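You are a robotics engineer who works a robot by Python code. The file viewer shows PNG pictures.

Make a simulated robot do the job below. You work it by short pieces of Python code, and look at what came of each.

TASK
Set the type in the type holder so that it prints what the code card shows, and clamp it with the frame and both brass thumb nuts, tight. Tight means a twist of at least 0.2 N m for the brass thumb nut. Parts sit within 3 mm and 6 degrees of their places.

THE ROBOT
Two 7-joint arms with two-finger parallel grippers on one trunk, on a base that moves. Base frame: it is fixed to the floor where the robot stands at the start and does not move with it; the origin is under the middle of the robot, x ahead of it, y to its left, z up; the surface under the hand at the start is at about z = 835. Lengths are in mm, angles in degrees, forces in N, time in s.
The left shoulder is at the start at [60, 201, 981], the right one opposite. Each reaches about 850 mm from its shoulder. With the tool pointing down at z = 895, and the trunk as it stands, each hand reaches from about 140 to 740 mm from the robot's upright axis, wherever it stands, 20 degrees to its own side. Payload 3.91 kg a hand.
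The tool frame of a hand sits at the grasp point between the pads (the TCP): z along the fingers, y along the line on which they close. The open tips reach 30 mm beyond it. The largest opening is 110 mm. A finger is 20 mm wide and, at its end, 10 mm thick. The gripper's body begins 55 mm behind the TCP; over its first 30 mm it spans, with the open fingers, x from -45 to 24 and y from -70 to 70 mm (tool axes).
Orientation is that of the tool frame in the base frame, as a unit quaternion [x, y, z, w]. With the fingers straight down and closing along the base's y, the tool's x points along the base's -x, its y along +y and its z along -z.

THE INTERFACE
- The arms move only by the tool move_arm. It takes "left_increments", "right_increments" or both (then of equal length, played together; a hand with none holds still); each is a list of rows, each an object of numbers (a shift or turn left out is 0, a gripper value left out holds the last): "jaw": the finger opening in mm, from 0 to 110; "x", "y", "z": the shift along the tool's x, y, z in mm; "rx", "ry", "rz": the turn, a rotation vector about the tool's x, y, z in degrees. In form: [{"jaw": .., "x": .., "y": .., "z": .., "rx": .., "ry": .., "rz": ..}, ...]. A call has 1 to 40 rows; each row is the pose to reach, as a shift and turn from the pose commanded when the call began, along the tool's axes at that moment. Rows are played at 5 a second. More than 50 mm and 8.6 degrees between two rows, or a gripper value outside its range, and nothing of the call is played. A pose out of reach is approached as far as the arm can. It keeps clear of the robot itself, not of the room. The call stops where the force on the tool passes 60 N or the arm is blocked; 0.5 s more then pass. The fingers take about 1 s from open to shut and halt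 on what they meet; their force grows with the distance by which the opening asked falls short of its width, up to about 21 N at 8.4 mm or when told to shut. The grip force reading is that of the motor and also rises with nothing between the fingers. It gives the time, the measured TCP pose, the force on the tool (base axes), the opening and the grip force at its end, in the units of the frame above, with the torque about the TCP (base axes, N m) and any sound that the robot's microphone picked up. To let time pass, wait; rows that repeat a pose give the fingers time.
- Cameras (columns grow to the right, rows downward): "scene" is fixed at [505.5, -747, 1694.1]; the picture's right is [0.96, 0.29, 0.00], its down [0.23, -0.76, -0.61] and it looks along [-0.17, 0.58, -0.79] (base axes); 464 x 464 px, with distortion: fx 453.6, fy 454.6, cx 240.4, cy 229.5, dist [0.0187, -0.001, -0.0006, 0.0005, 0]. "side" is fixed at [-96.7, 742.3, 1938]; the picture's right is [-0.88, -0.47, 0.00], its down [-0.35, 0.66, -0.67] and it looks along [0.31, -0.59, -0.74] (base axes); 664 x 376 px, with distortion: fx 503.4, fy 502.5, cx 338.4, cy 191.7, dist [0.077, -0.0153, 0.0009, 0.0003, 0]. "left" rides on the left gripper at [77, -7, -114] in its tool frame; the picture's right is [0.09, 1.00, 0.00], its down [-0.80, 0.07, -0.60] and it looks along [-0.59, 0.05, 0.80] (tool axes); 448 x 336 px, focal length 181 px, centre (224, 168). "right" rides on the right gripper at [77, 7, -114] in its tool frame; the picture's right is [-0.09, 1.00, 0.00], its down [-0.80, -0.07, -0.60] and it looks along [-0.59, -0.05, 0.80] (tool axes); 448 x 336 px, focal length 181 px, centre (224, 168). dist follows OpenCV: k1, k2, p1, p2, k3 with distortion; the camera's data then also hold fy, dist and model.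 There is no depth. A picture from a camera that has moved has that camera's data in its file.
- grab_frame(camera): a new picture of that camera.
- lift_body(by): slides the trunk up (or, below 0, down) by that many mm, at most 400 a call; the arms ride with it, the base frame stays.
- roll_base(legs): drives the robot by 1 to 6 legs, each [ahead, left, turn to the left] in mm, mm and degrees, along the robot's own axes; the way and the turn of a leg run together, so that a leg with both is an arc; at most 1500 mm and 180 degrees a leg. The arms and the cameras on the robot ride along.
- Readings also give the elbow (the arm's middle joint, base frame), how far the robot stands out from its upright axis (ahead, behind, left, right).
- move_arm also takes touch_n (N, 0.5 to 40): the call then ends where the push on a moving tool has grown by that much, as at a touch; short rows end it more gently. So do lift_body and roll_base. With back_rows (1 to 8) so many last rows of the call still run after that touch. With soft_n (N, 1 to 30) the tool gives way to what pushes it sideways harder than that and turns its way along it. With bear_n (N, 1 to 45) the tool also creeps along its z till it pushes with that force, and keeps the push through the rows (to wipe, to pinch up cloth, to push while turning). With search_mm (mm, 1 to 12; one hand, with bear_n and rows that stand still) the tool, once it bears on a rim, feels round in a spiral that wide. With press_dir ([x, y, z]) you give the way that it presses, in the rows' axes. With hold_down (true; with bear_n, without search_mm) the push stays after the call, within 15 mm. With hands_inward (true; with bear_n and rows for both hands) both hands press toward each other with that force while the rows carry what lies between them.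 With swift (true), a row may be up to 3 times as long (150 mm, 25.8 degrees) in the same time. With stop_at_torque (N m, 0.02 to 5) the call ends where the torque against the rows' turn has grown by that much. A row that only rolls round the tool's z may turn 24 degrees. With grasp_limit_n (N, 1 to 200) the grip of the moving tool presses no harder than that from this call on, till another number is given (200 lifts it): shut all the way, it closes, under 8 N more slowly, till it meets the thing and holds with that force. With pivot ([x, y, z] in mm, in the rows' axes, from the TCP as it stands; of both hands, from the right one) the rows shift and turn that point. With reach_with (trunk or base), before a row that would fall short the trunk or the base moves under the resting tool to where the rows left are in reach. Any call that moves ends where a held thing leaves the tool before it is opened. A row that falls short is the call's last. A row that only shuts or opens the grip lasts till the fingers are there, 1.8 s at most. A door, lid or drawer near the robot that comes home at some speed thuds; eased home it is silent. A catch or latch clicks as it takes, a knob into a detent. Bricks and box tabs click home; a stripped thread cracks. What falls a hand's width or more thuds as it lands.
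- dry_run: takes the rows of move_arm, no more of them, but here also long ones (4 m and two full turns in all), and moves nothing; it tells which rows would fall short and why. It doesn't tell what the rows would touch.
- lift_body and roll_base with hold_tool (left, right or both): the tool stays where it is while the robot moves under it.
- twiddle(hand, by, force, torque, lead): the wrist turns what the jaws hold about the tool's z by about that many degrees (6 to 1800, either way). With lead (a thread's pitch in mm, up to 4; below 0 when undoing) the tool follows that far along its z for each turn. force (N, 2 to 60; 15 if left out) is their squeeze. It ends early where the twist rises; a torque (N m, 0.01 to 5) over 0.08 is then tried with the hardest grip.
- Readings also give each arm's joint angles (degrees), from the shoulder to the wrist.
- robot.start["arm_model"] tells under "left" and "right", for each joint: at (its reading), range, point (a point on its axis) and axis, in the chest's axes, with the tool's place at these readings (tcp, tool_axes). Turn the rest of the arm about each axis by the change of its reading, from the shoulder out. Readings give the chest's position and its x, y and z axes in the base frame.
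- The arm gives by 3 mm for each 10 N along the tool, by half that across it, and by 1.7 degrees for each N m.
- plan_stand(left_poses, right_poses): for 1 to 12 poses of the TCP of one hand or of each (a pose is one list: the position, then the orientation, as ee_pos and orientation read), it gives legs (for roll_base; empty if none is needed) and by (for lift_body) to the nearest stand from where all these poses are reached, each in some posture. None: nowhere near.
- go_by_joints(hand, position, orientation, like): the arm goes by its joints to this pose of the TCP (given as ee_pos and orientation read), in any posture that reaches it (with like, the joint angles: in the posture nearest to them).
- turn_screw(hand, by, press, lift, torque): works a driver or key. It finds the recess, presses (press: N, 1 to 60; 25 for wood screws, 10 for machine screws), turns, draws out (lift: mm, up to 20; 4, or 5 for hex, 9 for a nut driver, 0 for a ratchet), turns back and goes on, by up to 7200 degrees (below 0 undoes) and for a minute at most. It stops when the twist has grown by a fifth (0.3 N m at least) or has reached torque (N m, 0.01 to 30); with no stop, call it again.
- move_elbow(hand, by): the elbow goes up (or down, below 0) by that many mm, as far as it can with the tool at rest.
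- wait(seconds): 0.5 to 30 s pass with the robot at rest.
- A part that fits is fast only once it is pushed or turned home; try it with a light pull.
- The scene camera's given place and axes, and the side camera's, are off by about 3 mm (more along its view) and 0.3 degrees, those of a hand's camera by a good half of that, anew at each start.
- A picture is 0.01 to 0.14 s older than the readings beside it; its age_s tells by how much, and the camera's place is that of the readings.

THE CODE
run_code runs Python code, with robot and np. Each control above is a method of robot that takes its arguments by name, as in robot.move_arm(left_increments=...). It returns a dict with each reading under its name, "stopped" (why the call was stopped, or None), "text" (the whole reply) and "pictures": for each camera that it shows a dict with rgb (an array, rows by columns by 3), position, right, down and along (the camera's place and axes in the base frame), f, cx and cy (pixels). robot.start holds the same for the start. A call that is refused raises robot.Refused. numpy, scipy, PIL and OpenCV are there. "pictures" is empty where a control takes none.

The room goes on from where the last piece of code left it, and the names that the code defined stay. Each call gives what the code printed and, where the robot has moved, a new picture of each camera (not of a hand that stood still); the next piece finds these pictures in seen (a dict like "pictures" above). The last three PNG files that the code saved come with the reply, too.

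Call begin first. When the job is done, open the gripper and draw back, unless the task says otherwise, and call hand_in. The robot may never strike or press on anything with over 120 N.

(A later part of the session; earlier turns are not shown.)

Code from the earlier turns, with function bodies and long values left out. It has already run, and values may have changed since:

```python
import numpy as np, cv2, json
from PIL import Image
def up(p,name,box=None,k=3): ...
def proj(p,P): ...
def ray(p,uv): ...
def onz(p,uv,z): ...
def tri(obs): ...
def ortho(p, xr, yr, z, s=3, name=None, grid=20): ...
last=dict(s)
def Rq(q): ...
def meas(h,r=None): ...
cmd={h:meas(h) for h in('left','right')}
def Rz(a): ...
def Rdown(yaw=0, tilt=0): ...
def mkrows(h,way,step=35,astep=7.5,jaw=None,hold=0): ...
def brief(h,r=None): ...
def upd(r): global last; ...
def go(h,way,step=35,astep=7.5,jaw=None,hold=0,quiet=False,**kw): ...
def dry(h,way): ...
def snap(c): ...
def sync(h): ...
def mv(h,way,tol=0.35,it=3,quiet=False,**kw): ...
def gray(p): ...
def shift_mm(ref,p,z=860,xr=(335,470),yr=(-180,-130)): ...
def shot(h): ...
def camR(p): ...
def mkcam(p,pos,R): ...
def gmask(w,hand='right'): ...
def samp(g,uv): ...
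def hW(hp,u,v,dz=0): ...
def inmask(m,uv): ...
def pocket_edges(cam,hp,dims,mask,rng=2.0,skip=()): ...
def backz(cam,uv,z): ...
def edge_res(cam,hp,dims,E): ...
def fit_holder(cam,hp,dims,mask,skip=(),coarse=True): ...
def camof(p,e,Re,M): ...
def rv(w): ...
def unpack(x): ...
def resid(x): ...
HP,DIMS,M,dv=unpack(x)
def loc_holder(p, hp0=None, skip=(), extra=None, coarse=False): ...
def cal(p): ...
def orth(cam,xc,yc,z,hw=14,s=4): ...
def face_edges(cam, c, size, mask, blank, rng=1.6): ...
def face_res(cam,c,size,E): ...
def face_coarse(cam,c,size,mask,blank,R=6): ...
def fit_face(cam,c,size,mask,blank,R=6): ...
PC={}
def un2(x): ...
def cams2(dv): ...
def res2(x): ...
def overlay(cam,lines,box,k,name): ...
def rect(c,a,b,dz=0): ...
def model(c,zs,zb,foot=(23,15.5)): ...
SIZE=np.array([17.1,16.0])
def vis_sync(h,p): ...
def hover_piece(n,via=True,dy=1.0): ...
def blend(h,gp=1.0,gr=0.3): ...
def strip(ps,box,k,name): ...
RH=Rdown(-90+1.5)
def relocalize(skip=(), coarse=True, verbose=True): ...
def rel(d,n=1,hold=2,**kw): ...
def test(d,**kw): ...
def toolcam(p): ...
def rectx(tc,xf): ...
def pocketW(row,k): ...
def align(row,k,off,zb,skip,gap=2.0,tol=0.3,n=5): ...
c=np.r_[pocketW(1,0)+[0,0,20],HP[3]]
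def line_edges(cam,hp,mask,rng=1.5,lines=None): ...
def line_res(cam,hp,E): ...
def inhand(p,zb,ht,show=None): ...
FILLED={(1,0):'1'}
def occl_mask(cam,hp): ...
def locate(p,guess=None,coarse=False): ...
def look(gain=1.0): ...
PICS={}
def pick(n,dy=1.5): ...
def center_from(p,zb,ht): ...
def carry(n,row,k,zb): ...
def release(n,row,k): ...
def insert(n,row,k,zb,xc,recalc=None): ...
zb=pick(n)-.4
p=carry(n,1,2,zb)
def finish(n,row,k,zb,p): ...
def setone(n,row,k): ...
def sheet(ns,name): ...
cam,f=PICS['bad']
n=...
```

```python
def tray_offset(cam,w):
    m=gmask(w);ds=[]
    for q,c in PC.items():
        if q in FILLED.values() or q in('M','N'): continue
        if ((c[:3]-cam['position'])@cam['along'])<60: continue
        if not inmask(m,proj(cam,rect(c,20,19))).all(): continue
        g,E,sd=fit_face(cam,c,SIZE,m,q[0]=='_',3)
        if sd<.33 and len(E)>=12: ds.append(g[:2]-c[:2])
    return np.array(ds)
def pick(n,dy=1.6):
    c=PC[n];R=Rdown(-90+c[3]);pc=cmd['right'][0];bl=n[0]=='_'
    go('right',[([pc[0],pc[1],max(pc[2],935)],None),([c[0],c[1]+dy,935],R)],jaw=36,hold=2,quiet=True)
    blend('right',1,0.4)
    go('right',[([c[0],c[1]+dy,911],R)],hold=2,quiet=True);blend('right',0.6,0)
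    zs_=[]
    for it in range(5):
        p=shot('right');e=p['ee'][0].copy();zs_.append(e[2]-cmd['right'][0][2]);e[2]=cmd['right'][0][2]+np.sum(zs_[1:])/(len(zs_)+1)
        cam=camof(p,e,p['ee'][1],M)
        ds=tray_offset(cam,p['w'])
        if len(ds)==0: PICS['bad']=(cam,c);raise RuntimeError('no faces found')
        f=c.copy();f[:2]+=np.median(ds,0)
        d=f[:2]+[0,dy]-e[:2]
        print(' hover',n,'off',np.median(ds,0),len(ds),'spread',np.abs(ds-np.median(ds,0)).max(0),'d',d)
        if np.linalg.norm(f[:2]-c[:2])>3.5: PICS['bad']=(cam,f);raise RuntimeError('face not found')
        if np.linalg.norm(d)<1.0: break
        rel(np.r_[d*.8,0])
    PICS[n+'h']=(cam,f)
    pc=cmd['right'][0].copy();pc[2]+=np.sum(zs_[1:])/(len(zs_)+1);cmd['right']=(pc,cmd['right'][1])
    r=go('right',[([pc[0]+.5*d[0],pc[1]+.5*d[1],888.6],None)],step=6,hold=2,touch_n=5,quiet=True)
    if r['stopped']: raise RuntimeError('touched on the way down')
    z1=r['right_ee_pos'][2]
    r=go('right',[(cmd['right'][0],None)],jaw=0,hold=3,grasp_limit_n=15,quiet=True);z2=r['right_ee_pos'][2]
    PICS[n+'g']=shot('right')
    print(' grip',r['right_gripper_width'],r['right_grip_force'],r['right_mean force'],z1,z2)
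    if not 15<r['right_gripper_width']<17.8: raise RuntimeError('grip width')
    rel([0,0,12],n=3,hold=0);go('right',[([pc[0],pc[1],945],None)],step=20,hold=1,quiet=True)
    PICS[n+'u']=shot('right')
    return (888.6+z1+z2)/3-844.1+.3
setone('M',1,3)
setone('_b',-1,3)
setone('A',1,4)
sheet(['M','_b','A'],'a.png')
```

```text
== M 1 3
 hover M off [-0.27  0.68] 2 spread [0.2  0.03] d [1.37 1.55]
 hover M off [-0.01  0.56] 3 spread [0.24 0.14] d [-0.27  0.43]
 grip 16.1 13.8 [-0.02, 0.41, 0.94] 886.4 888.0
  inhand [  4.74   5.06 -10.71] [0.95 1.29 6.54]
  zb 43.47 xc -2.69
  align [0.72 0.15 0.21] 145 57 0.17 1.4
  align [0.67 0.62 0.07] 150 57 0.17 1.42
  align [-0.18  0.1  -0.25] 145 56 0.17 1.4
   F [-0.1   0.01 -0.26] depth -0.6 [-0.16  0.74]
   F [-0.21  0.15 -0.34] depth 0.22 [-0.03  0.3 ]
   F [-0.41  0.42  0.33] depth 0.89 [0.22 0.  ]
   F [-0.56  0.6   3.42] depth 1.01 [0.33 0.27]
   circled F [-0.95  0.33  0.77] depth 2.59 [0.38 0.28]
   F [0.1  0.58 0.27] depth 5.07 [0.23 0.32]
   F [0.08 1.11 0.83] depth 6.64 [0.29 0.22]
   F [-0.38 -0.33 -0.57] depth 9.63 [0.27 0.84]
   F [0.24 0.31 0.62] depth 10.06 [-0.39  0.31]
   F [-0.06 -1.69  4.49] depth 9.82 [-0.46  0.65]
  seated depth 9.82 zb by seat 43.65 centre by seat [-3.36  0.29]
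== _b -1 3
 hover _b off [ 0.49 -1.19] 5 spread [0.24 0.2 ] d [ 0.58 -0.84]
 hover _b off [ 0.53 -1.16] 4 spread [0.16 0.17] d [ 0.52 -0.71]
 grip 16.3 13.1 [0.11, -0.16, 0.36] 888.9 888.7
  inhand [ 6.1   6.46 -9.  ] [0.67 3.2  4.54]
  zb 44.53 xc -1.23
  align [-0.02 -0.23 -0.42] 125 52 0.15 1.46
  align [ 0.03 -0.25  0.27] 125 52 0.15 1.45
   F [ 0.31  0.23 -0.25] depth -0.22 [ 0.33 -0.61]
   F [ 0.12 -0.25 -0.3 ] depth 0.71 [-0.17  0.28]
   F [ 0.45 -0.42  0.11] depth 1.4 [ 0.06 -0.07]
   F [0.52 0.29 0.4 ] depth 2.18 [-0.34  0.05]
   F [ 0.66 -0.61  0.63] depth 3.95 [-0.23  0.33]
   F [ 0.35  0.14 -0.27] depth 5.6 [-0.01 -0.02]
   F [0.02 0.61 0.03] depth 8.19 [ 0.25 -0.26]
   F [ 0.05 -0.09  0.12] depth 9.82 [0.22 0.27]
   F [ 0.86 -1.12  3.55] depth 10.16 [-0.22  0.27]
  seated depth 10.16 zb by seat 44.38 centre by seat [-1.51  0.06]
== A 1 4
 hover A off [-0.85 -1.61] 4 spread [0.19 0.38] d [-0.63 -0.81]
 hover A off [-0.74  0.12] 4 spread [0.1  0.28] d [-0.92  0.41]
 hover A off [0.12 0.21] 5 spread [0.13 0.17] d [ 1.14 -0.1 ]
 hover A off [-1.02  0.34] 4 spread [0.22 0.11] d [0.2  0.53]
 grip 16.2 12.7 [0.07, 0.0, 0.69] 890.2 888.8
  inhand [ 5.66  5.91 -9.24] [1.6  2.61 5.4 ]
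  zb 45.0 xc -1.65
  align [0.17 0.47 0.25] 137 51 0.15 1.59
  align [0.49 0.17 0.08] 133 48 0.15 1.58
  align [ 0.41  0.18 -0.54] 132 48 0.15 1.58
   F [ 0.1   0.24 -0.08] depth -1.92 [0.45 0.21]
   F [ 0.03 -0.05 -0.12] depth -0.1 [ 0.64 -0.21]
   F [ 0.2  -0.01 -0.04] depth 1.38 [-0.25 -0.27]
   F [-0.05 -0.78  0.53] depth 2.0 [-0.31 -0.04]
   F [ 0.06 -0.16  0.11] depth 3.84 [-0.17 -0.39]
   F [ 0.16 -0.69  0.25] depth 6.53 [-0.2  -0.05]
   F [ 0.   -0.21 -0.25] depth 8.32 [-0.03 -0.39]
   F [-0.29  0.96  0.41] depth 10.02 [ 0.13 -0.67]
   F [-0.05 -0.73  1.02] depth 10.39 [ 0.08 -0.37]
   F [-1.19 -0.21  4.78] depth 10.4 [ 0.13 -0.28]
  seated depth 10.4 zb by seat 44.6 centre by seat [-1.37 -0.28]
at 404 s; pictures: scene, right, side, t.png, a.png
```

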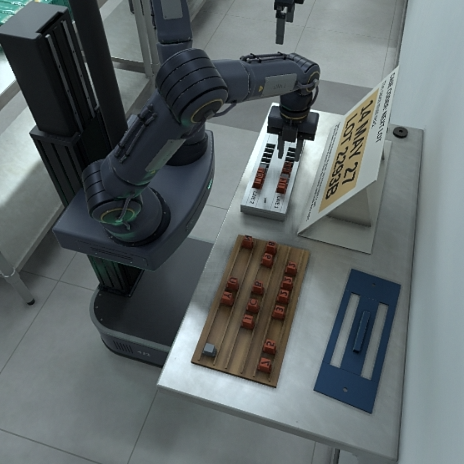

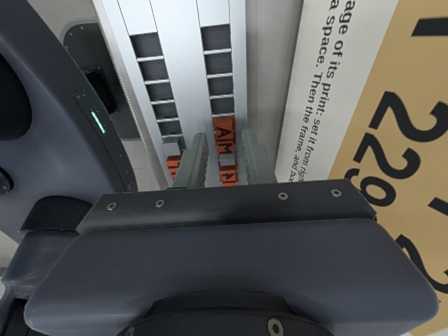

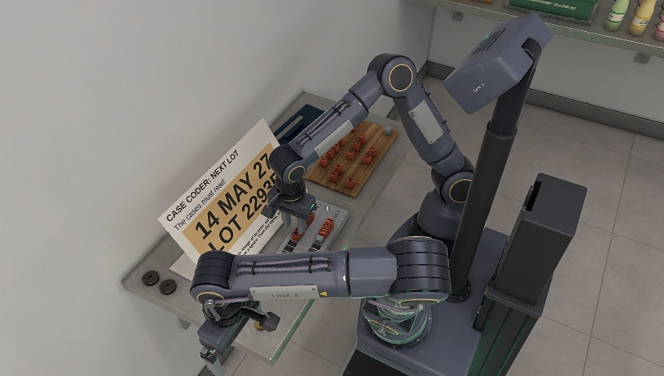

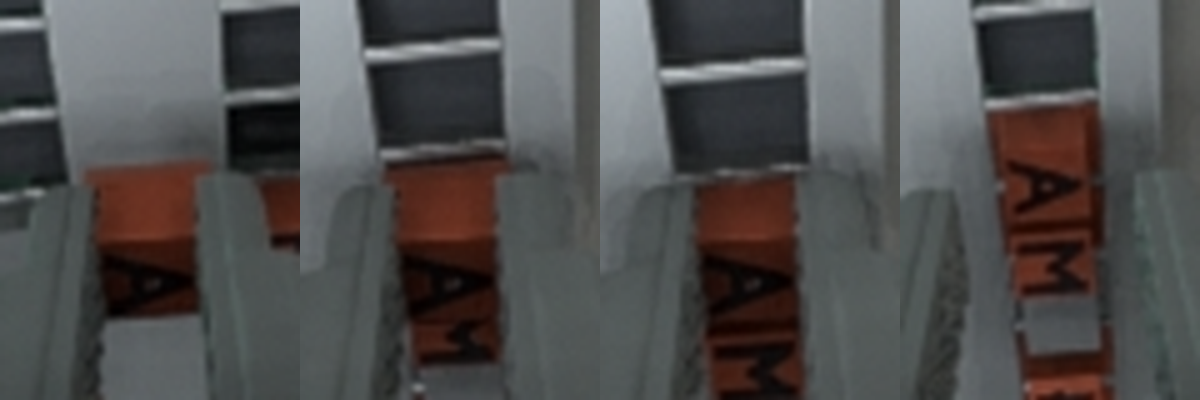

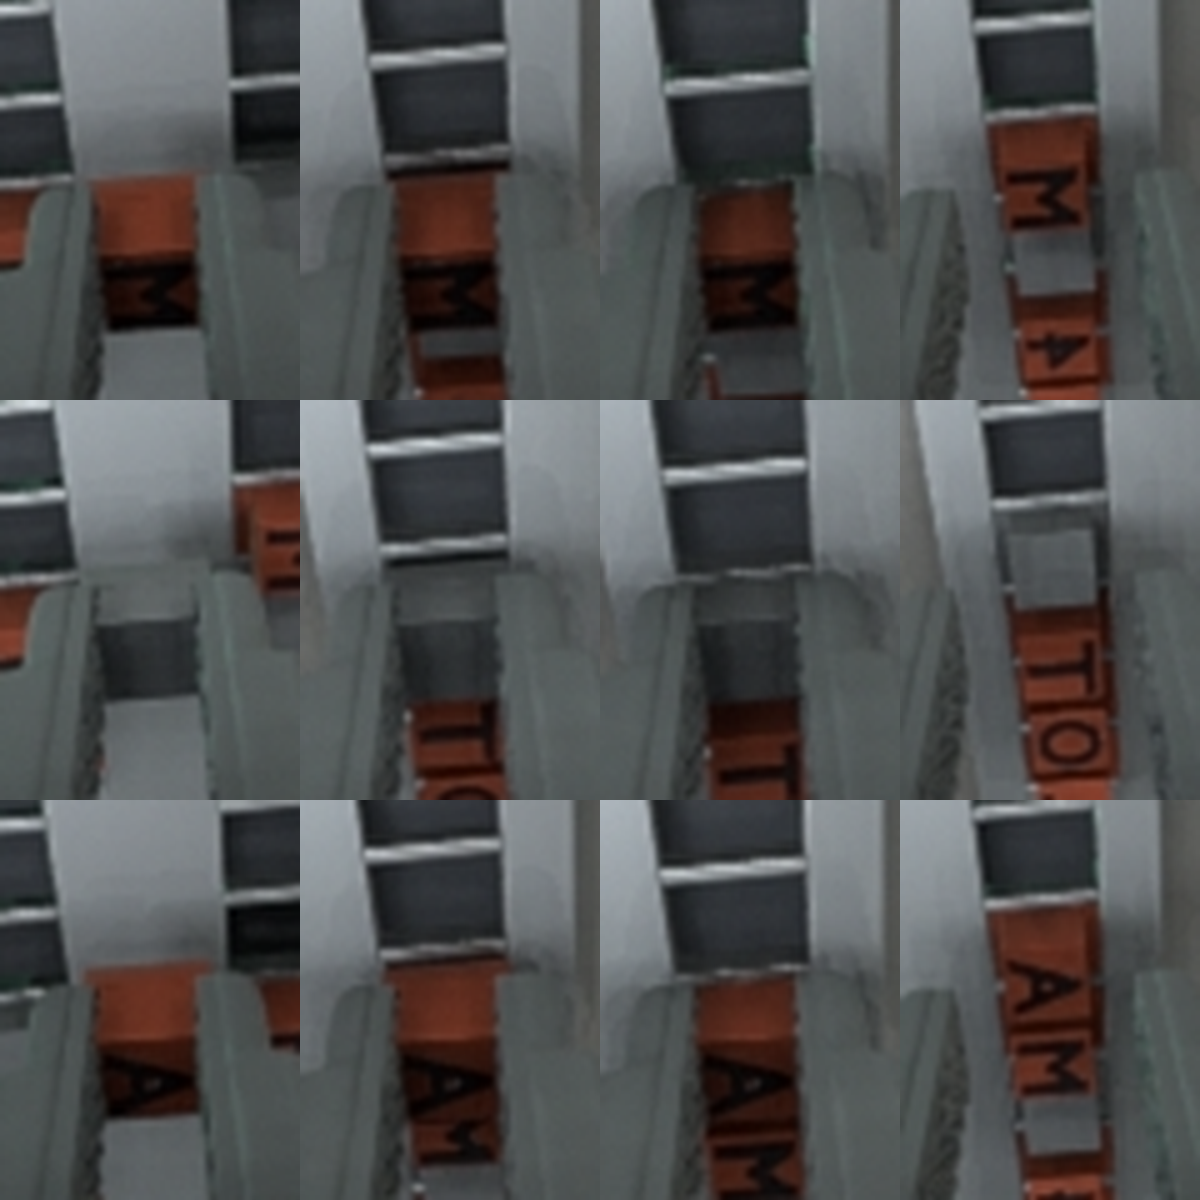

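```python
def sheet(ns,name):
    W=Image.new('RGB',(960,320*len(ns)))
    for j,n in enumerate(ns):
        for i,a in enumerate('fasr'):
            W.paste(Image.fromarray(PICS[n+a]['rgb']).crop((195,95,255,175)).resize((240,320),Image.LANCZOS),(240*i,320*j))
    W.save(name)
setone('2a',-1,4)
setone('Y',1,5)
setone('2b',-1,5)
sheet(['2a','Y','2b'],'a.png')
print(last['right_joint angles'])
```

```text
== 2a -1 4
 hover 2a off [-0.73 -0.12] 3 spread [0.21 0.2 ] d [-1.48  0.91]
 hover 2a off [-0.53 -0.55] 3 spread [0.2  0.13] d [-0.38 -0.62]
 grip 16.4 13.5 [-0.94, 0.01, -0.06] 889.6 889.8
  inhand [ 5.01  5.5  -9.73] [1.89 2.55 5.96]
  zb 45.13 xc -2.2
  align [0.35 0.97 0.32] 121 45 0.15 1.49
  align [-0.4   0.3   0.16] 117 45 0.14 1.49
  align [-0.06  0.02 -0.05] 118 45 0.14 1.49
   F [-0.24  0.06 -0.33] depth -1.57 [-0.03  0.73]
   F [ 0.1  -0.12 -0.09] depth -0.75 [0.2  0.43]
   F [ 0.83 -0.36  1.56] depth 0.37 [-0.63  0.7 ]
   F [0.26 0.03 1.18] depth 2.08 [-0.39  0.4 ]
   F [-0.52 -0.46 -0.58] depth 3.58 [-0.23  0.48]
   F [ 0.7  -1.67  0.76] depth 5.1 [-0.17  0.52]
   F [-0.39 -0.48  0.19] depth 7.34 [0.23 0.31]
   F [-0.89 -0.06  0.4 ] depth 8.08 [ 0.29 -0.03]
   F [-0.52 -0.75  0.8 ] depth 9.5 [0.12 0.47]
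   F [-0.69 -0.34  3.88] depth 9.61 [0.2  0.35]
  seated depth 9.61 zb by seat 45.53 centre by seat [-2.55 -0.36]
== Y 1 5
 hover Y off [-0.05 -0.67] 6 spread [0.18 0.33] d [ 2.19 -0.5 ]
 hover Y off [-1.1  -0.64] 6 spread [0.32 0.43] d [ 0.44 -0.08]
 grip 16.3 12.4 [0.26, -0.04, 0.02] 886.9 886.6
  inhand [  4.73   5.06 -10.93] [1.47 1.5  6.42]
  zb 43.17 xc -2.75
  align [ 0.89 -0.26  0.44] 123 39 0.14 1.48
  align [0.76 0.23 0.26] 118 39 0.12 1.51
  align [ 0.75  0.24 -0.33] 118 39 0.13 1.5
   F [ 0.18  0.27 -0.36] depth -1.31 [ 0.03 -0.47]
   F [ 0.04  0.3  -0.2 ] depth -0.55 [-0.04  0.12]
   F [-0.04  0.12 -0.15] depth 1.25 [ 1.13 -0.02]
   F [-1.21 -0.09  2.48] depth 1.76 [0.87 0.46]
   F [-1.16 -0.04  4.24] depth 1.87 [0.82 0.37]
   circled F [-0.24 -0.96 -0.26] depth 3.15 [-0.22 -0.16]
   F [ 0.01 -2.07  1.31] depth 5.05 [-0.28 -0.17]
   F [ 0.07 -0.12 -0.17] depth 7.91 [-0.12 -0.47]
   F [-0.23  0.91 -0.13] depth 8.44 [ 0.08 -0.74]
   F [ 0.11  0.03 -0.14] depth 10.15 [ 0.03 -0.6 ]
   F [-0.08 -0.49 -0.09] depth 10.87 [-0.04 -0.22]
   F [-0.4  -2.53  2.85] depth 11.57 [-0.05 -0.17]
   F [ 0.17 -3.05  4.92] depth 11.6 [-0.04 -0.17]
  seated depth 11.6 zb by seat 41.56 centre by seat [-2.58 -0.1 ]
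== 2b -1 5
 hover 2b off [-0.99  0.55] 4 spread [0.11 0.21] d [0.34 0.09]
 grip 16.0 12.6 [0.11, -0.1, 1.06] 887.7 887.9
  inhand [ 7.41  7.82 -7.37] [1.57 2.57 5.45]
  zb 43.87 xc 0.17
  align [-0.11  0.52 -0.18] 102 34 0.13 1.37
  align [ 0.24  0.22 -0.37] 99 34 0.13 1.34
   F [0.   0.01 0.37] depth 0.27 [-0.48 -0.3 ]
   F [ 0.03 -0.13 -0.03] depth 1.0 [-0.36  0.45]
   F [-0.27  0.21  0.15] depth 1.62 [-0.05  0.29]
   F [0.82 0.72 0.7 ] depth 3.21 [-0.35 -0.08]
   F [0.31 0.02 0.05] depth 6.15 [-0.22 -0.03]
   F [0.8  1.58 0.48] depth 7.91 [-0.38 -0.23]
   F [-0.53  1.45  0.85] depth 8.1 [-0.26 -0.03]
   F [-0.17 -0.36  2.94] depth 9.43 [-0.21  0.15]
   F [-0.23  0.1   4.85] depth 9.32 [-0.07  0.09]
  seated depth 9.32 zb by seat 44.55 centre by seat [ 0.07 -0.08]
[-36.4, 40.0, 22.2, 97.3, -27.8, 65.4, 160.6]
at 504 s; pictures: scene, right, side, a.png
```

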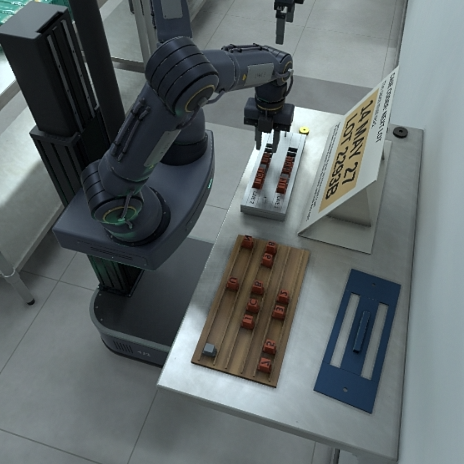

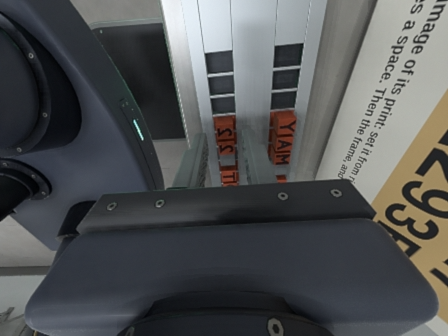

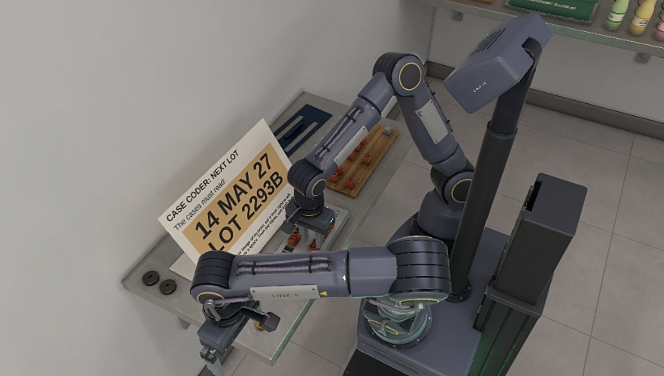

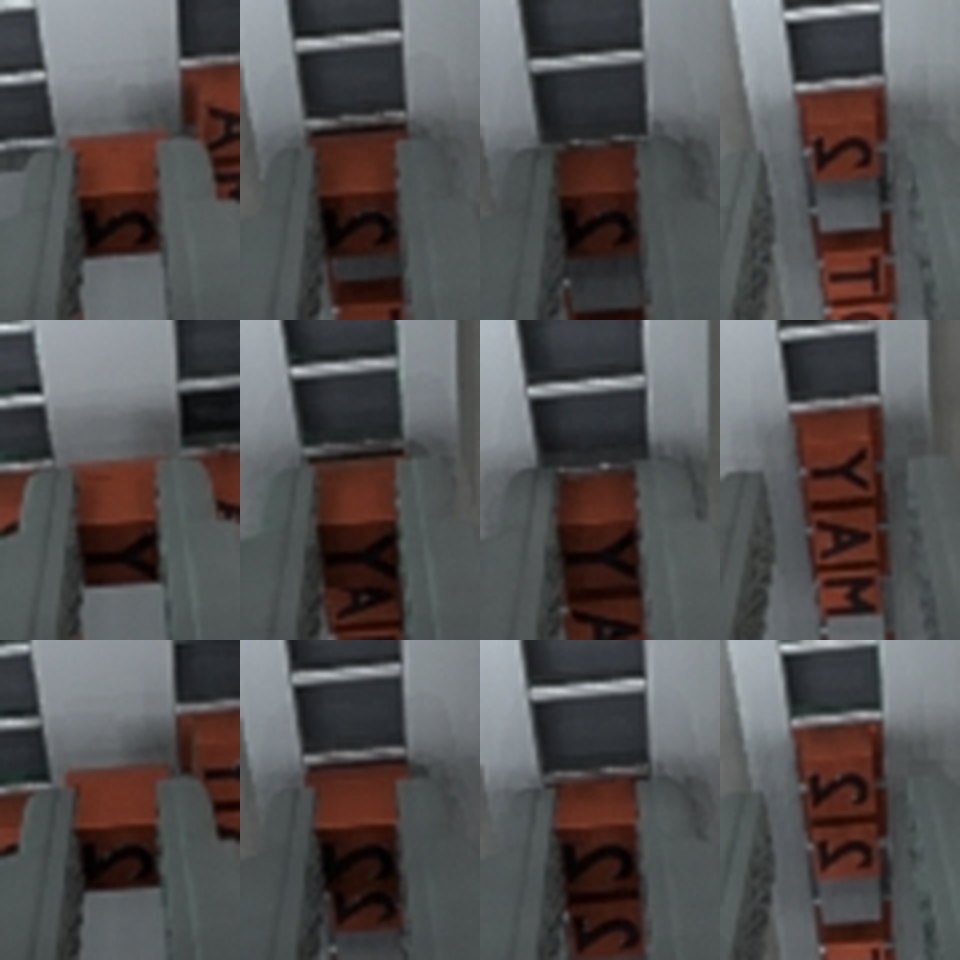

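```python
setone('_c',1,6)
setone('9',-1,6)
setone('2c',1,7)
sheet(['_c','9','2c'],'a.png')
print(last['right_joint angles'])
```

```text
== _c 1 6
 hover _c off [0.99 0.19] 3 spread [0.07 0.25] d [ 1.66 -0.29]
 hover _c off [-0.91  0.84] 3 spread [0.23 0.14] d [-0.15 -0.44]
 grip 16.7 12.5 [0.12, -0.01, 0.16] 889.0 888.6
  inhand [ 5.92  6.2  -9.15] [0.98 3.22 4.82]
  zb 44.53 xc -1.43
  align [0.84 0.39 0.18] 108 27 0.12 1.33
  align [ 0.21 -0.26 -0.09] 103 27 0.14 1.34
   F [ 0.16 -0.1   0.08] depth -1.01 [ 0.46 -0.61]
   F [ 0.04 -0.22 -0.05] depth -0.14 [ 0.31 -0.06]
   F [-0.5  -0.2   1.71] depth 1.1 [ 0.3  -0.48]
   F [-1.01  0.28 -0.13] depth 2.53 [ 0.09 -0.23]
   F [-0.9  -0.41  0.21] depth 4.34 [0.03 0.29]
   F [-0.81 -0.03  0.18] depth 6.79 [ 0.03 -0.07]
   F [-0.91  0.75  0.57] depth 8.66 [ 0.07 -0.27]
   F [ 0.66 -0.29  1.05] depth 10.15 [-0.53 -0.13]
   F [0.41 0.43 3.67] depth 10.23 [-0.46 -0.22]
  seated depth 10.23 zb by seat 44.31 centre by seat [-1.23  0.31]
== 9 -1 6
 hover 9 off [-1.1  -0.52] 2 spread [0.02 0.07] d [0.29 1.12]
 hover 9 off [-0.75  0.37] 2 spread [0.06 0.06] d [-0.56 -0.29]
 grip 16.4 12.2 [-0.21, -0.07, -0.03] 888.4 888.6
  inhand [  4.76   5.09 -10.2 ] [1.62 2.53 5.98]
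  zb 44.33 xc -2.54
  align [-0.57 -0.08  0.41] 88 21 0.13 1.41
  align [-0.32 -0.51  0.27] 85 21 0.12 1.36
  align [-0.34 -0.45 -0.29] 85 21 0.12 1.36
   F [ 0.03 -0.09 -0.34] depth -1.38 [-0.34  0.12]
   F [-0.24  0.3   0.06] depth -0.2 [ 0.03 -0.45]
   F [0.84 1.84 3.33] depth -0.07 [-0.34 -0.52]
   circled F [-0.23  3.28  1.53] depth -0.13 [-0.24 -0.53]
   F [1.35 2.22 5.09] depth 1.45 [-0.52 -0.15]
   F [0.28 1.74 1.45] depth 3.93 [-0.34 -0.16]
   F [-0.11  1.92  0.84] depth 5.59 [-0.21 -0.17]
   F [1.   2.3  1.24] depth 7.62 [-0.47 -0.06]
   F [ 0.41 -0.28  0.67] depth 9.29 [-0.46  0.23]
   F [1.66 0.39 3.91] depth 9.33 [-0.55  0.49]
  seated depth 9.33 zb by seat 45.0 centre by seat [-3.05  0.39]
== 2c 1 7
 hover 2c off [-0.18  0.91] 2 spread [0.02 0.09] d [0.57 0.37]
 grip 16.2 13.5 [-0.06, 0.04, 0.12] 888.3 888.7
  inhand [ 8.02  8.2  -7.04] [1.67 3.01 6.45]
  zb 44.33 xc 0.65
  align [0.32 0.38 0.05] 96 30 0.15 1.35
  align [-0.46 -0.36 -0.19] 92 27 0.15 1.35
  align [-0.21 -0.85  0.55] 97 31 0.14 1.39
   F [ 0.12 -0.34  0.05] depth -1.33 [0.64 0.1 ]
   F [-0.27  0.09  0.63] depth -0.62 [ 0.95 -0.16]
   F [0.86 0.8  3.75] depth -0.46 [ 0.43 -0.02]
   circled F [0.54 1.1  4.23] depth -0.6 [-0.1  -0.52]
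   F [0.74 0.03 3.6 ] depth -0.5 [0.1  0.33]
   circled F [0.04 0.71 5.78] depth -0.18 [0.27 0.54]
  inhand [ 7.77  7.9  -7.42] [1.67 3.01 6.45]
  on the rim; zb 44.91029257775974 xc 0.3571762981777537
  align [0.44 0.31 0.64] 94 30 0.14 1.35
  align [-0.21 -0.15  0.44] 100 30 0.15 1.32
   F [ 0.25 -0.12  0.01] depth -0.44 [ 0.   -0.57]
   F [ 0.05 -0.31  1.09] depth 0.05 [-0.16  0.39]
   F [-0.07 -0.13  0.18] depth 2.01 [0.08 0.  ]
   F [0.69 0.15 0.2 ] depth 3.01 [-0.39  0.07]
   F [ 0.35 -1.95  0.99] depth 4.59 [-0.17 -0.06]
   F [ 0.16 -0.41 -0.09] depth 7.48 [-0.15 -0.44]
   F [-0.37  0.77  0.26] depth 7.85 [ 0.02 -0.65]
   F [0.1  1.46 0.57] depth 9.56 [ 0.29 -0.65]
   F [-0.36  1.93  1.02] depth 10.82 [-0.24 -0.67]
   F [-0.61  1.21  3.62] depth 10.7 [-0.26 -0.63]
  seated depth 10.7 zb by seat 44.21 centre by seat [0.98 0.13]
[-38.0, 49.0, 18.4, 81.3, -27.5, 70.6, 154.6]
at 614 s; pictures: scene, right, side, a.png
```

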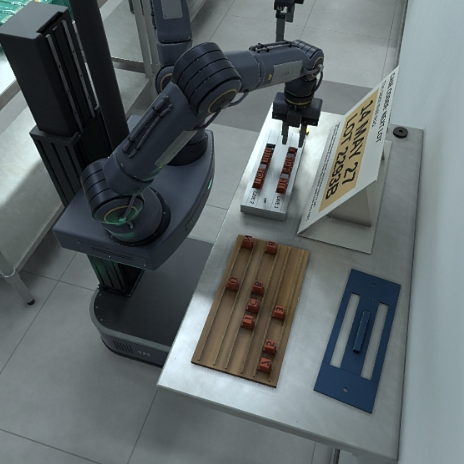

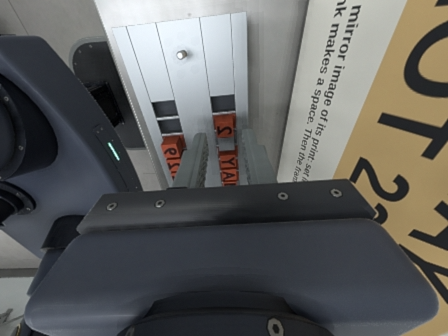

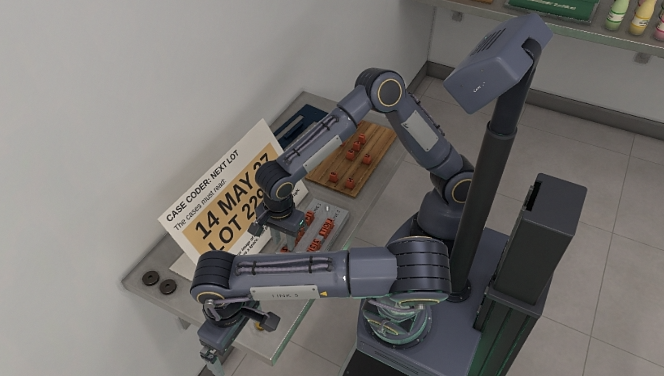

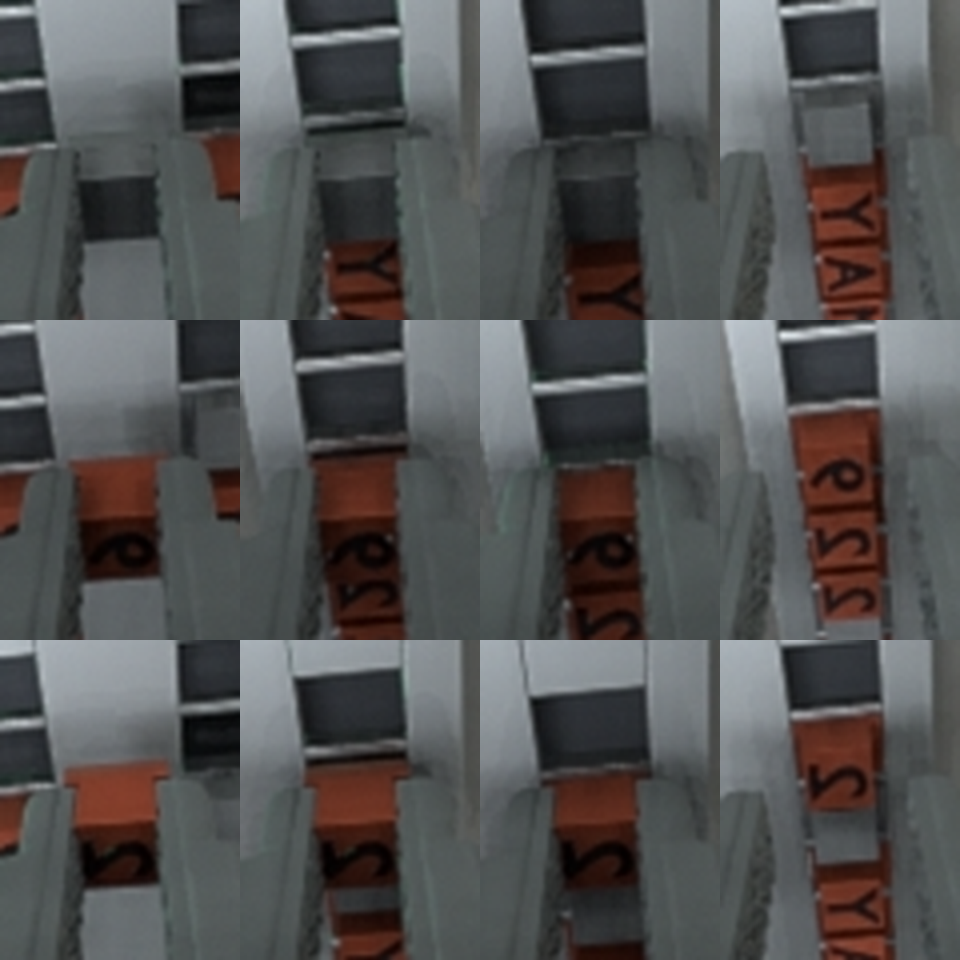

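```python
def setone(n,row,k,dy=1.6):
    print('==',n,row,k)
    zb=pick(n,dy)-.3;p=carry(n,row,k,zb);finish(n,row,k,zb,p)
setone('3',-1,7,2.8)
print(last['right_joint angles'])
setone('7',1,8,2.8)
sheet(['3','7'],'a.png')
```

```text
== 3 -1 7
 hover 3 off [-1.01  0.45] 2 spread [0.03 0.27] d [-0.05  0.89]
 grip 16.2 12.5 [-0.15, -0.14, 0.89] 887.6 887.9
  inhand [ 4.9   5.37 -9.76] [1.66 3.16 6.68]
  zb 43.93 xc -2.3
  align [-0.26  0.22  0.42] 81 21 0.12 1.58
  align [ 0.08 -0.06 -0.23] 82 21 0.13 1.58
   F [-0.09 -0.26 -0.28] depth -0.58 [ 0.28 -0.24]
   F [-0.06  1.04 -0.04] depth 0.46 [0.08 0.16]
   F [-1.09  1.5   0.94] depth 1.9 [ 0.11 -0.  ]
   F [-0.35 -0.25 -0.01] depth 3.69 [-0.   0.6]
   F [-0.29 -0.17 -0.23] depth 5.22 [0.07 0.29]
   F [-1.12  0.87  0.38] depth 7.5 [0.02 0.16]
   F [-0.48 -0.79  1.53] depth 8.97 [0.   0.28]
   F [-0.67  0.61  2.25] depth 8.94 [0.08 0.26]
   F [ 0.58 -0.58  6.38] depth 8.89 [-0.08  0.36]
  seated depth 8.89 zb by seat 45.04 centre by seat [-2.66 -0.08]
[-43.3, 44.3, 17.5, 90.7, -24.9, 66.1, 160.4]
== 7 1 8
 hover 7 off [-0.78 -0.34] 3 spread [0.19 0.05] d [1.29 0.34]
 hover 7 off [-0.01  0.05] 3 spread [0.26 0.25] d [-0.34 -0.08]
right t 655.2 pos [ 458.3 -426.4  889.9] err [ 0.2 -0.9  1.3] [ 0.16  0.16 -0.17] F [0.3, -0.1, -0.9] T [0.0, -0.01, 0.04] w 16.1 g 10.1 stop stopped in row 1 (right hand): the held thing left the tool; the commanded pose is now the measured one
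 grip 16.1 10.1 [-0.28, 0.1, -0.07] 890.1 889.9
  inhand [  4.78   5.11 -10.43] [1.7  2.69 6.89]
  zb 45.43 xc -2.59
  align [-0.37  0.16  0.56] 67 18 0.07 1.37
  align [-0.36  0.09  1.13] 66 18 0.07 1.36
   F [0.15 0.17 0.07] depth -1.38 [-0.2   0.41]
   F [-0.26  0.07  0.06] depth 0.26 [0.1  0.22]
   F [-0.38  0.27  0.7 ] depth 1.1 [ 0.26 -0.07]
   F [-1.12  0.34  2.33] depth 2.57 [ 0.11 -0.18]
   F [-0.72  0.05 -0.04] depth 4.4 [-0.06  0.39]
   F [-0.79  0.23  0.  ] depth 6.4 [-0.05  0.02]
   F [ 0.04 -0.54  0.24] depth 8.46 [-0.04  0.39]
   F [ 0.13 -1.46  0.46] depth 9.33 [-0.01  0.41]
   F [-0.14 -0.15  2.82] depth 10.19 [-0.03  0.27]
   F [-0.57  0.31  4.31] depth 10.19 [-0.02  0.27]
  seated depth 10.19 zb by seat 45.25 centre by seat [-2.86 -0.14]
at 679 s; pictures: scene, right, side, a.png
```

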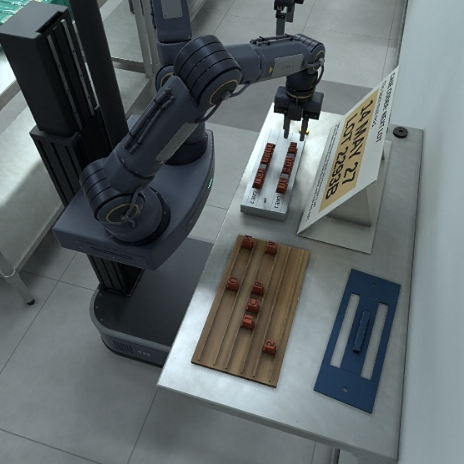

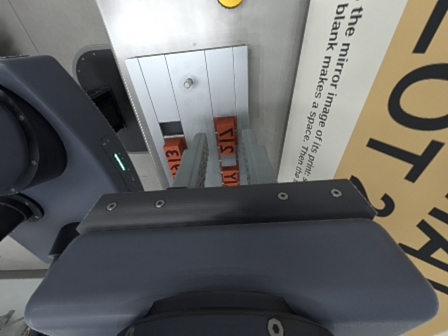

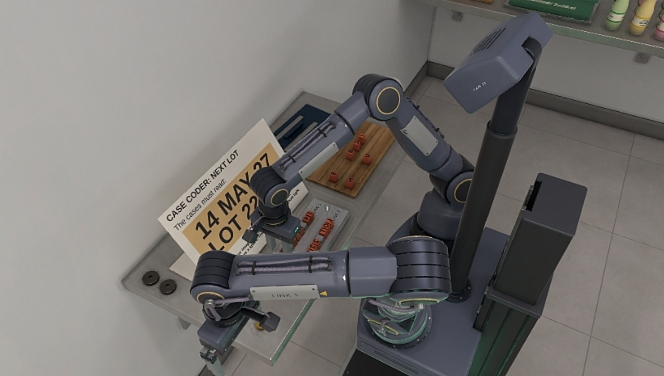

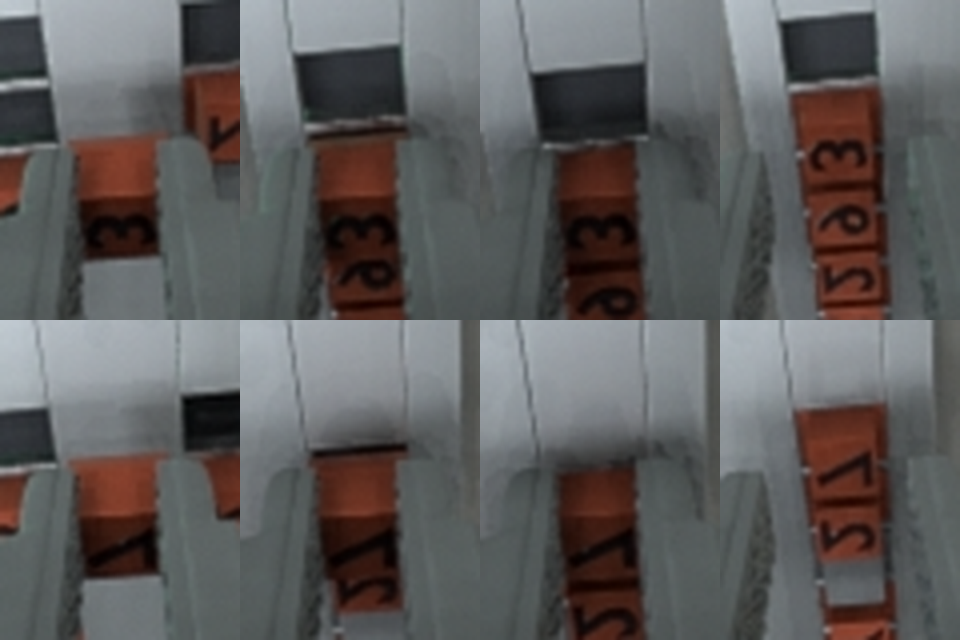

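```python
setone('B',-1,8,1.9)
print(last['right_joint angles'])
sheet(['B'],'a.png')
c=cmd['right'][0]
go('right',[([c[0],c[1],960],None),([353,100,960],Rdown(-45)),([400,84,945],Rdown(0))],jaw=110,hold=2)
VF=shot('right')
ortho(cal(VF),(290,420),(-70,240),884.4,4.4,'b.png',0)
```

```text
== B -1 8
 hover B off [-0.62  0.11] 1 spread [0. 0.] d [ 0.88 -1.29]
 hover B off [ 0.09 -0.5 ] 1 spread [0. 0.] d [-1.1   0.41]
Traceback (most recent call last):
  File "code37", line 2, in <module>
    setone('B',-1,8,1.9)
    ~~~~~~^^^^^^^^^^^^^^
  File "code36", line 4, in setone
    zb=pick(n,dy)-.3;p=carry(n,row,k,zb);finish(n,row,k,zb,p)
       ~~~~^^^^^^
  File "code33", line 21, in pick
    if len(ds)==0: PICS['bad']=(cam,c);raise RuntimeError('no faces found')
                                       ^^^^^^^^^^^^^^^^^^^^^^^^^^^^^^^^^^^^
RuntimeError: no faces found
at 685 s; pictures: scene, right, side
```

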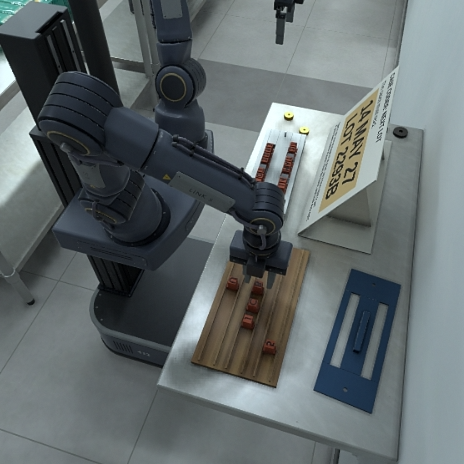

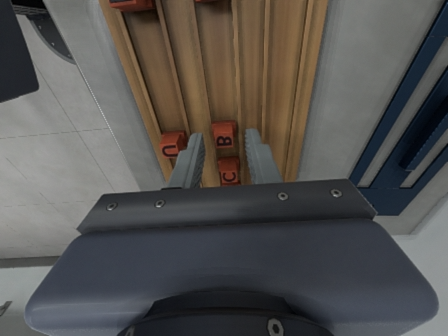

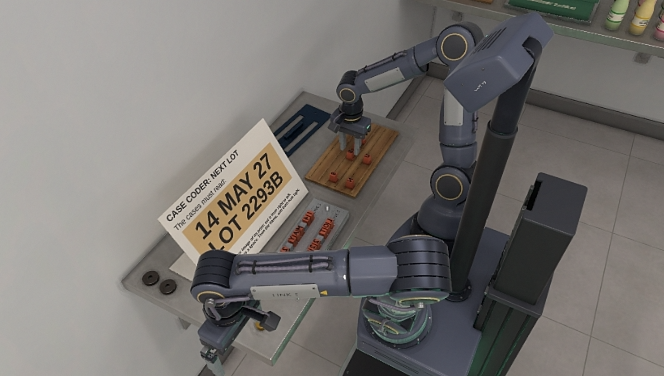

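```python
def tray_offset(cam,w):
    m=gmask(w);ds=[]
    for q in('B','U','C'):
        c=PC[q];g,E,sd=fit_face(cam,c,SIZE,m,False,2.5)
        print('   ',q,g[:2]-c[:2],len(E),round(sd,2))
        if sd<.4 and len(E)>=8 and np.linalg.norm(g[:2]-c[:2])<2.6: ds.append(g[:2]-c[:2])
    return np.array(ds)
setone('B',-1,8,1.9)
print(last['right_joint angles'])
sheet(['B'],'a.png')
c=cmd['right'][0]
go('right',[([c[0],c[1],960],None),([353,100,960],Rdown(-45)),([400,84,945],Rdown(0))],jaw=110,hold=2)
VF=shot('right')
ortho(cal(VF),(290,420),(-70,240),884.4,4.4,'b.png',0)
```

```text
== B -1 8
    B [-1.8  -0.07] 14 0.22
    U [-2.36 -0.16] 6 0.19
    C [-1.72 -0.46] 15 0.28
 hover B off [-1.76 -0.27] 2 spread [0.04 0.19] d [-0.46  1.34]
    B [-0.29  0.22] 14 0.17
    U [-0.12  0.42] 4 9
    C [-0.2   0.23] 15 0.2
 hover B off [-0.25  0.23] 2 spread [0.05 0.01] d [ 0.36 -0.17]
 grip 16.4 14.1 [-0.01, 0.05, 0.57] 889.0 889.5
  inhand [ 5.33  5.72 -9.52] [1.85 2.84 6.2 ]
  zb 44.93 xc -1.94
  align [-0.16 -0.4   0.43] 50 12 0.06 1.54
  align [-0.16  0.18  0.11] 54 12 0.06 1.62
   F [-0.08  0.25  0.16] depth -1.26 [-0.85 -0.52]
   F [ 0.09  0.49 -0.31] depth 0.55 [-0.89  0.13]
   F [ 0.26 -0.07  0.02] depth 1.28 [-0.65 -0.25]
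   F [ 0.37 -0.61  0.06] depth 2.08 [-0.74  0.2 ]
   F [-0.13 -0.12  0.02] depth 3.79 [-0.46 -0.19]
   F [ 0.41 -1.38  0.89] depth 5.58 [-0.46  0.19]
   F [ 0.    0.26 -0.12] depth 8.44 [-0.35 -0.13]
   F [ 0.09 -1.    0.19] depth 9.11 [-0.4   0.09]
   F [-0.56 -0.47  2.47] depth 9.78 [-0.35  0.02]
   F [-0.09  0.37  4.23] depth 9.72 [-0.32  0.03]
  seated depth 9.72 zb by seat 45.21 centre by seat [-1.97  0.17]
[-44.8, 46.7, 17.6, 87.0, -24.7, 67.6, 161.1]
right t 716.9 pos [399.3  84.4 944. ] err [-0.7  0.4 -1. ] [ 0.11  0.34 -0.23] F [-0.3, 0.6, 0.2] T [0.01, 0.0, 0.0] w 109.5 g 0.0 stop None
at 717 s; pictures: scene, right, side, a.png, b.png
```

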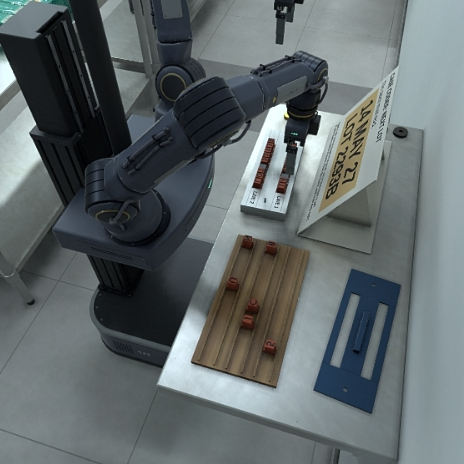

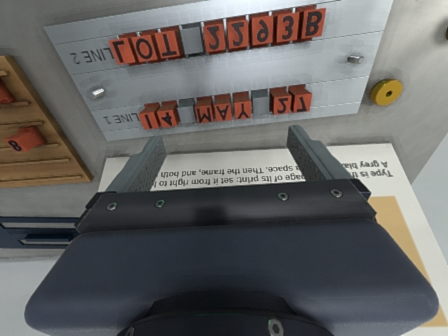

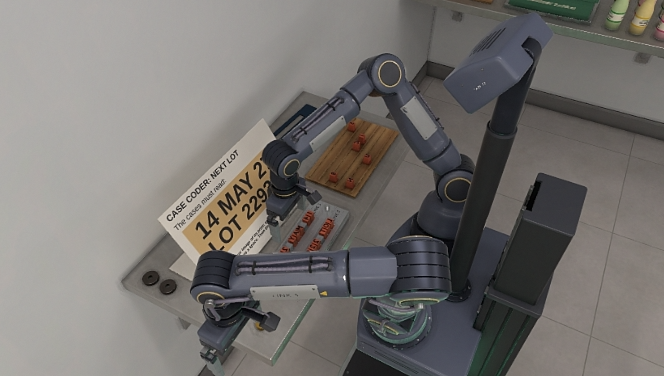

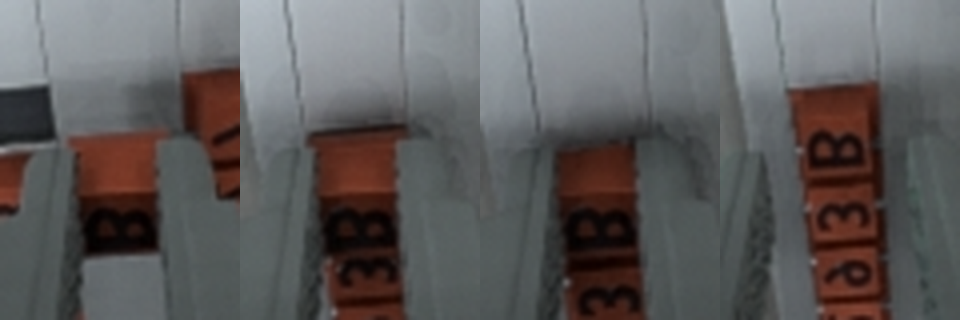

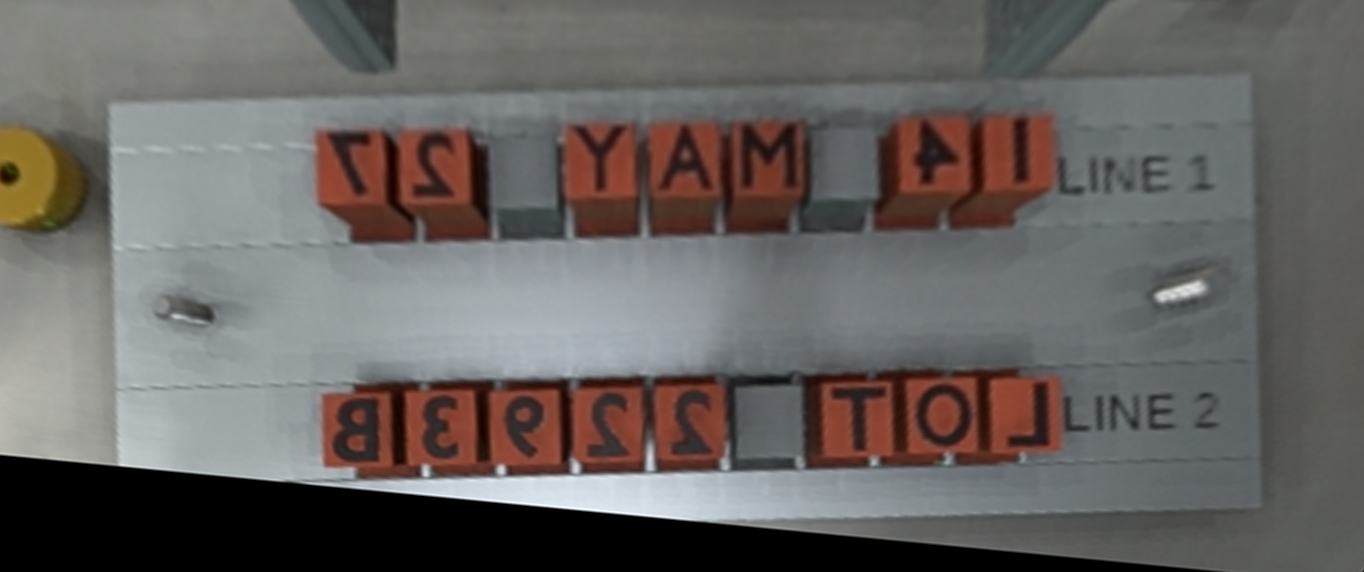

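```python
print(dry('right',[([380,-150,960],Rdown(0)),([600,-295,960],Rdown(0)),([622,-295,930],Rdown(-90)),([622,-440,930],None),([622,-295,880],None)]))
go('right',[([380,-150,960],Rdown(0)),([560,-295,960],Rdown(0))],hold=1);blend('right',1,.5)
FV={}
go('right',[([630,-295,945],Rdown(0))],hold=2);FV[0]=shot('right')
go('right',[([590,-295,945],Rdown(-45)),([610,-295,930],Rdown(-95))],jaw=60,hold=2);blend('right',.7,.4);FV[1]=shot('right')
ortho(cal(FV[0]),(545,705),(-465,-135),838,4,'a.png')
ortho(cal(FV[1]),(545,705),(-465,-135),838,4,'b.png')
```

```text
every row is in reach
right t 720.8 pos [ 559.5 -294.5  957.6] err [-0.5  0.5 -2.4] [ 0.11  0.23 -0.23] F [0.4, -0.2, -0.1] T [0.01, -0.01, -0.03] w 109.5 g 0.0 stop None
right t 722.0 pos [ 626.9 -294.8  947.1] err [-3.1  0.2  2.1] [ 0.   -0.23 -0.23] F [-0.2, 0.8, -0.1] T [-0.02, -0.03, 0.0] w 109.5 g 0.1 stop None
right t 725.2 pos [ 608.2 -294.7  931. ] err [-1.8  0.3  1. ] [ 0.08 -0.08 -0.35] F [-0.3, 0.5, -0.8] T [0.0, 0.01, 0.01] w 59.7 g 0.1 stop None
at 725 s; pictures: scene, right, side, a.png, b.png
```

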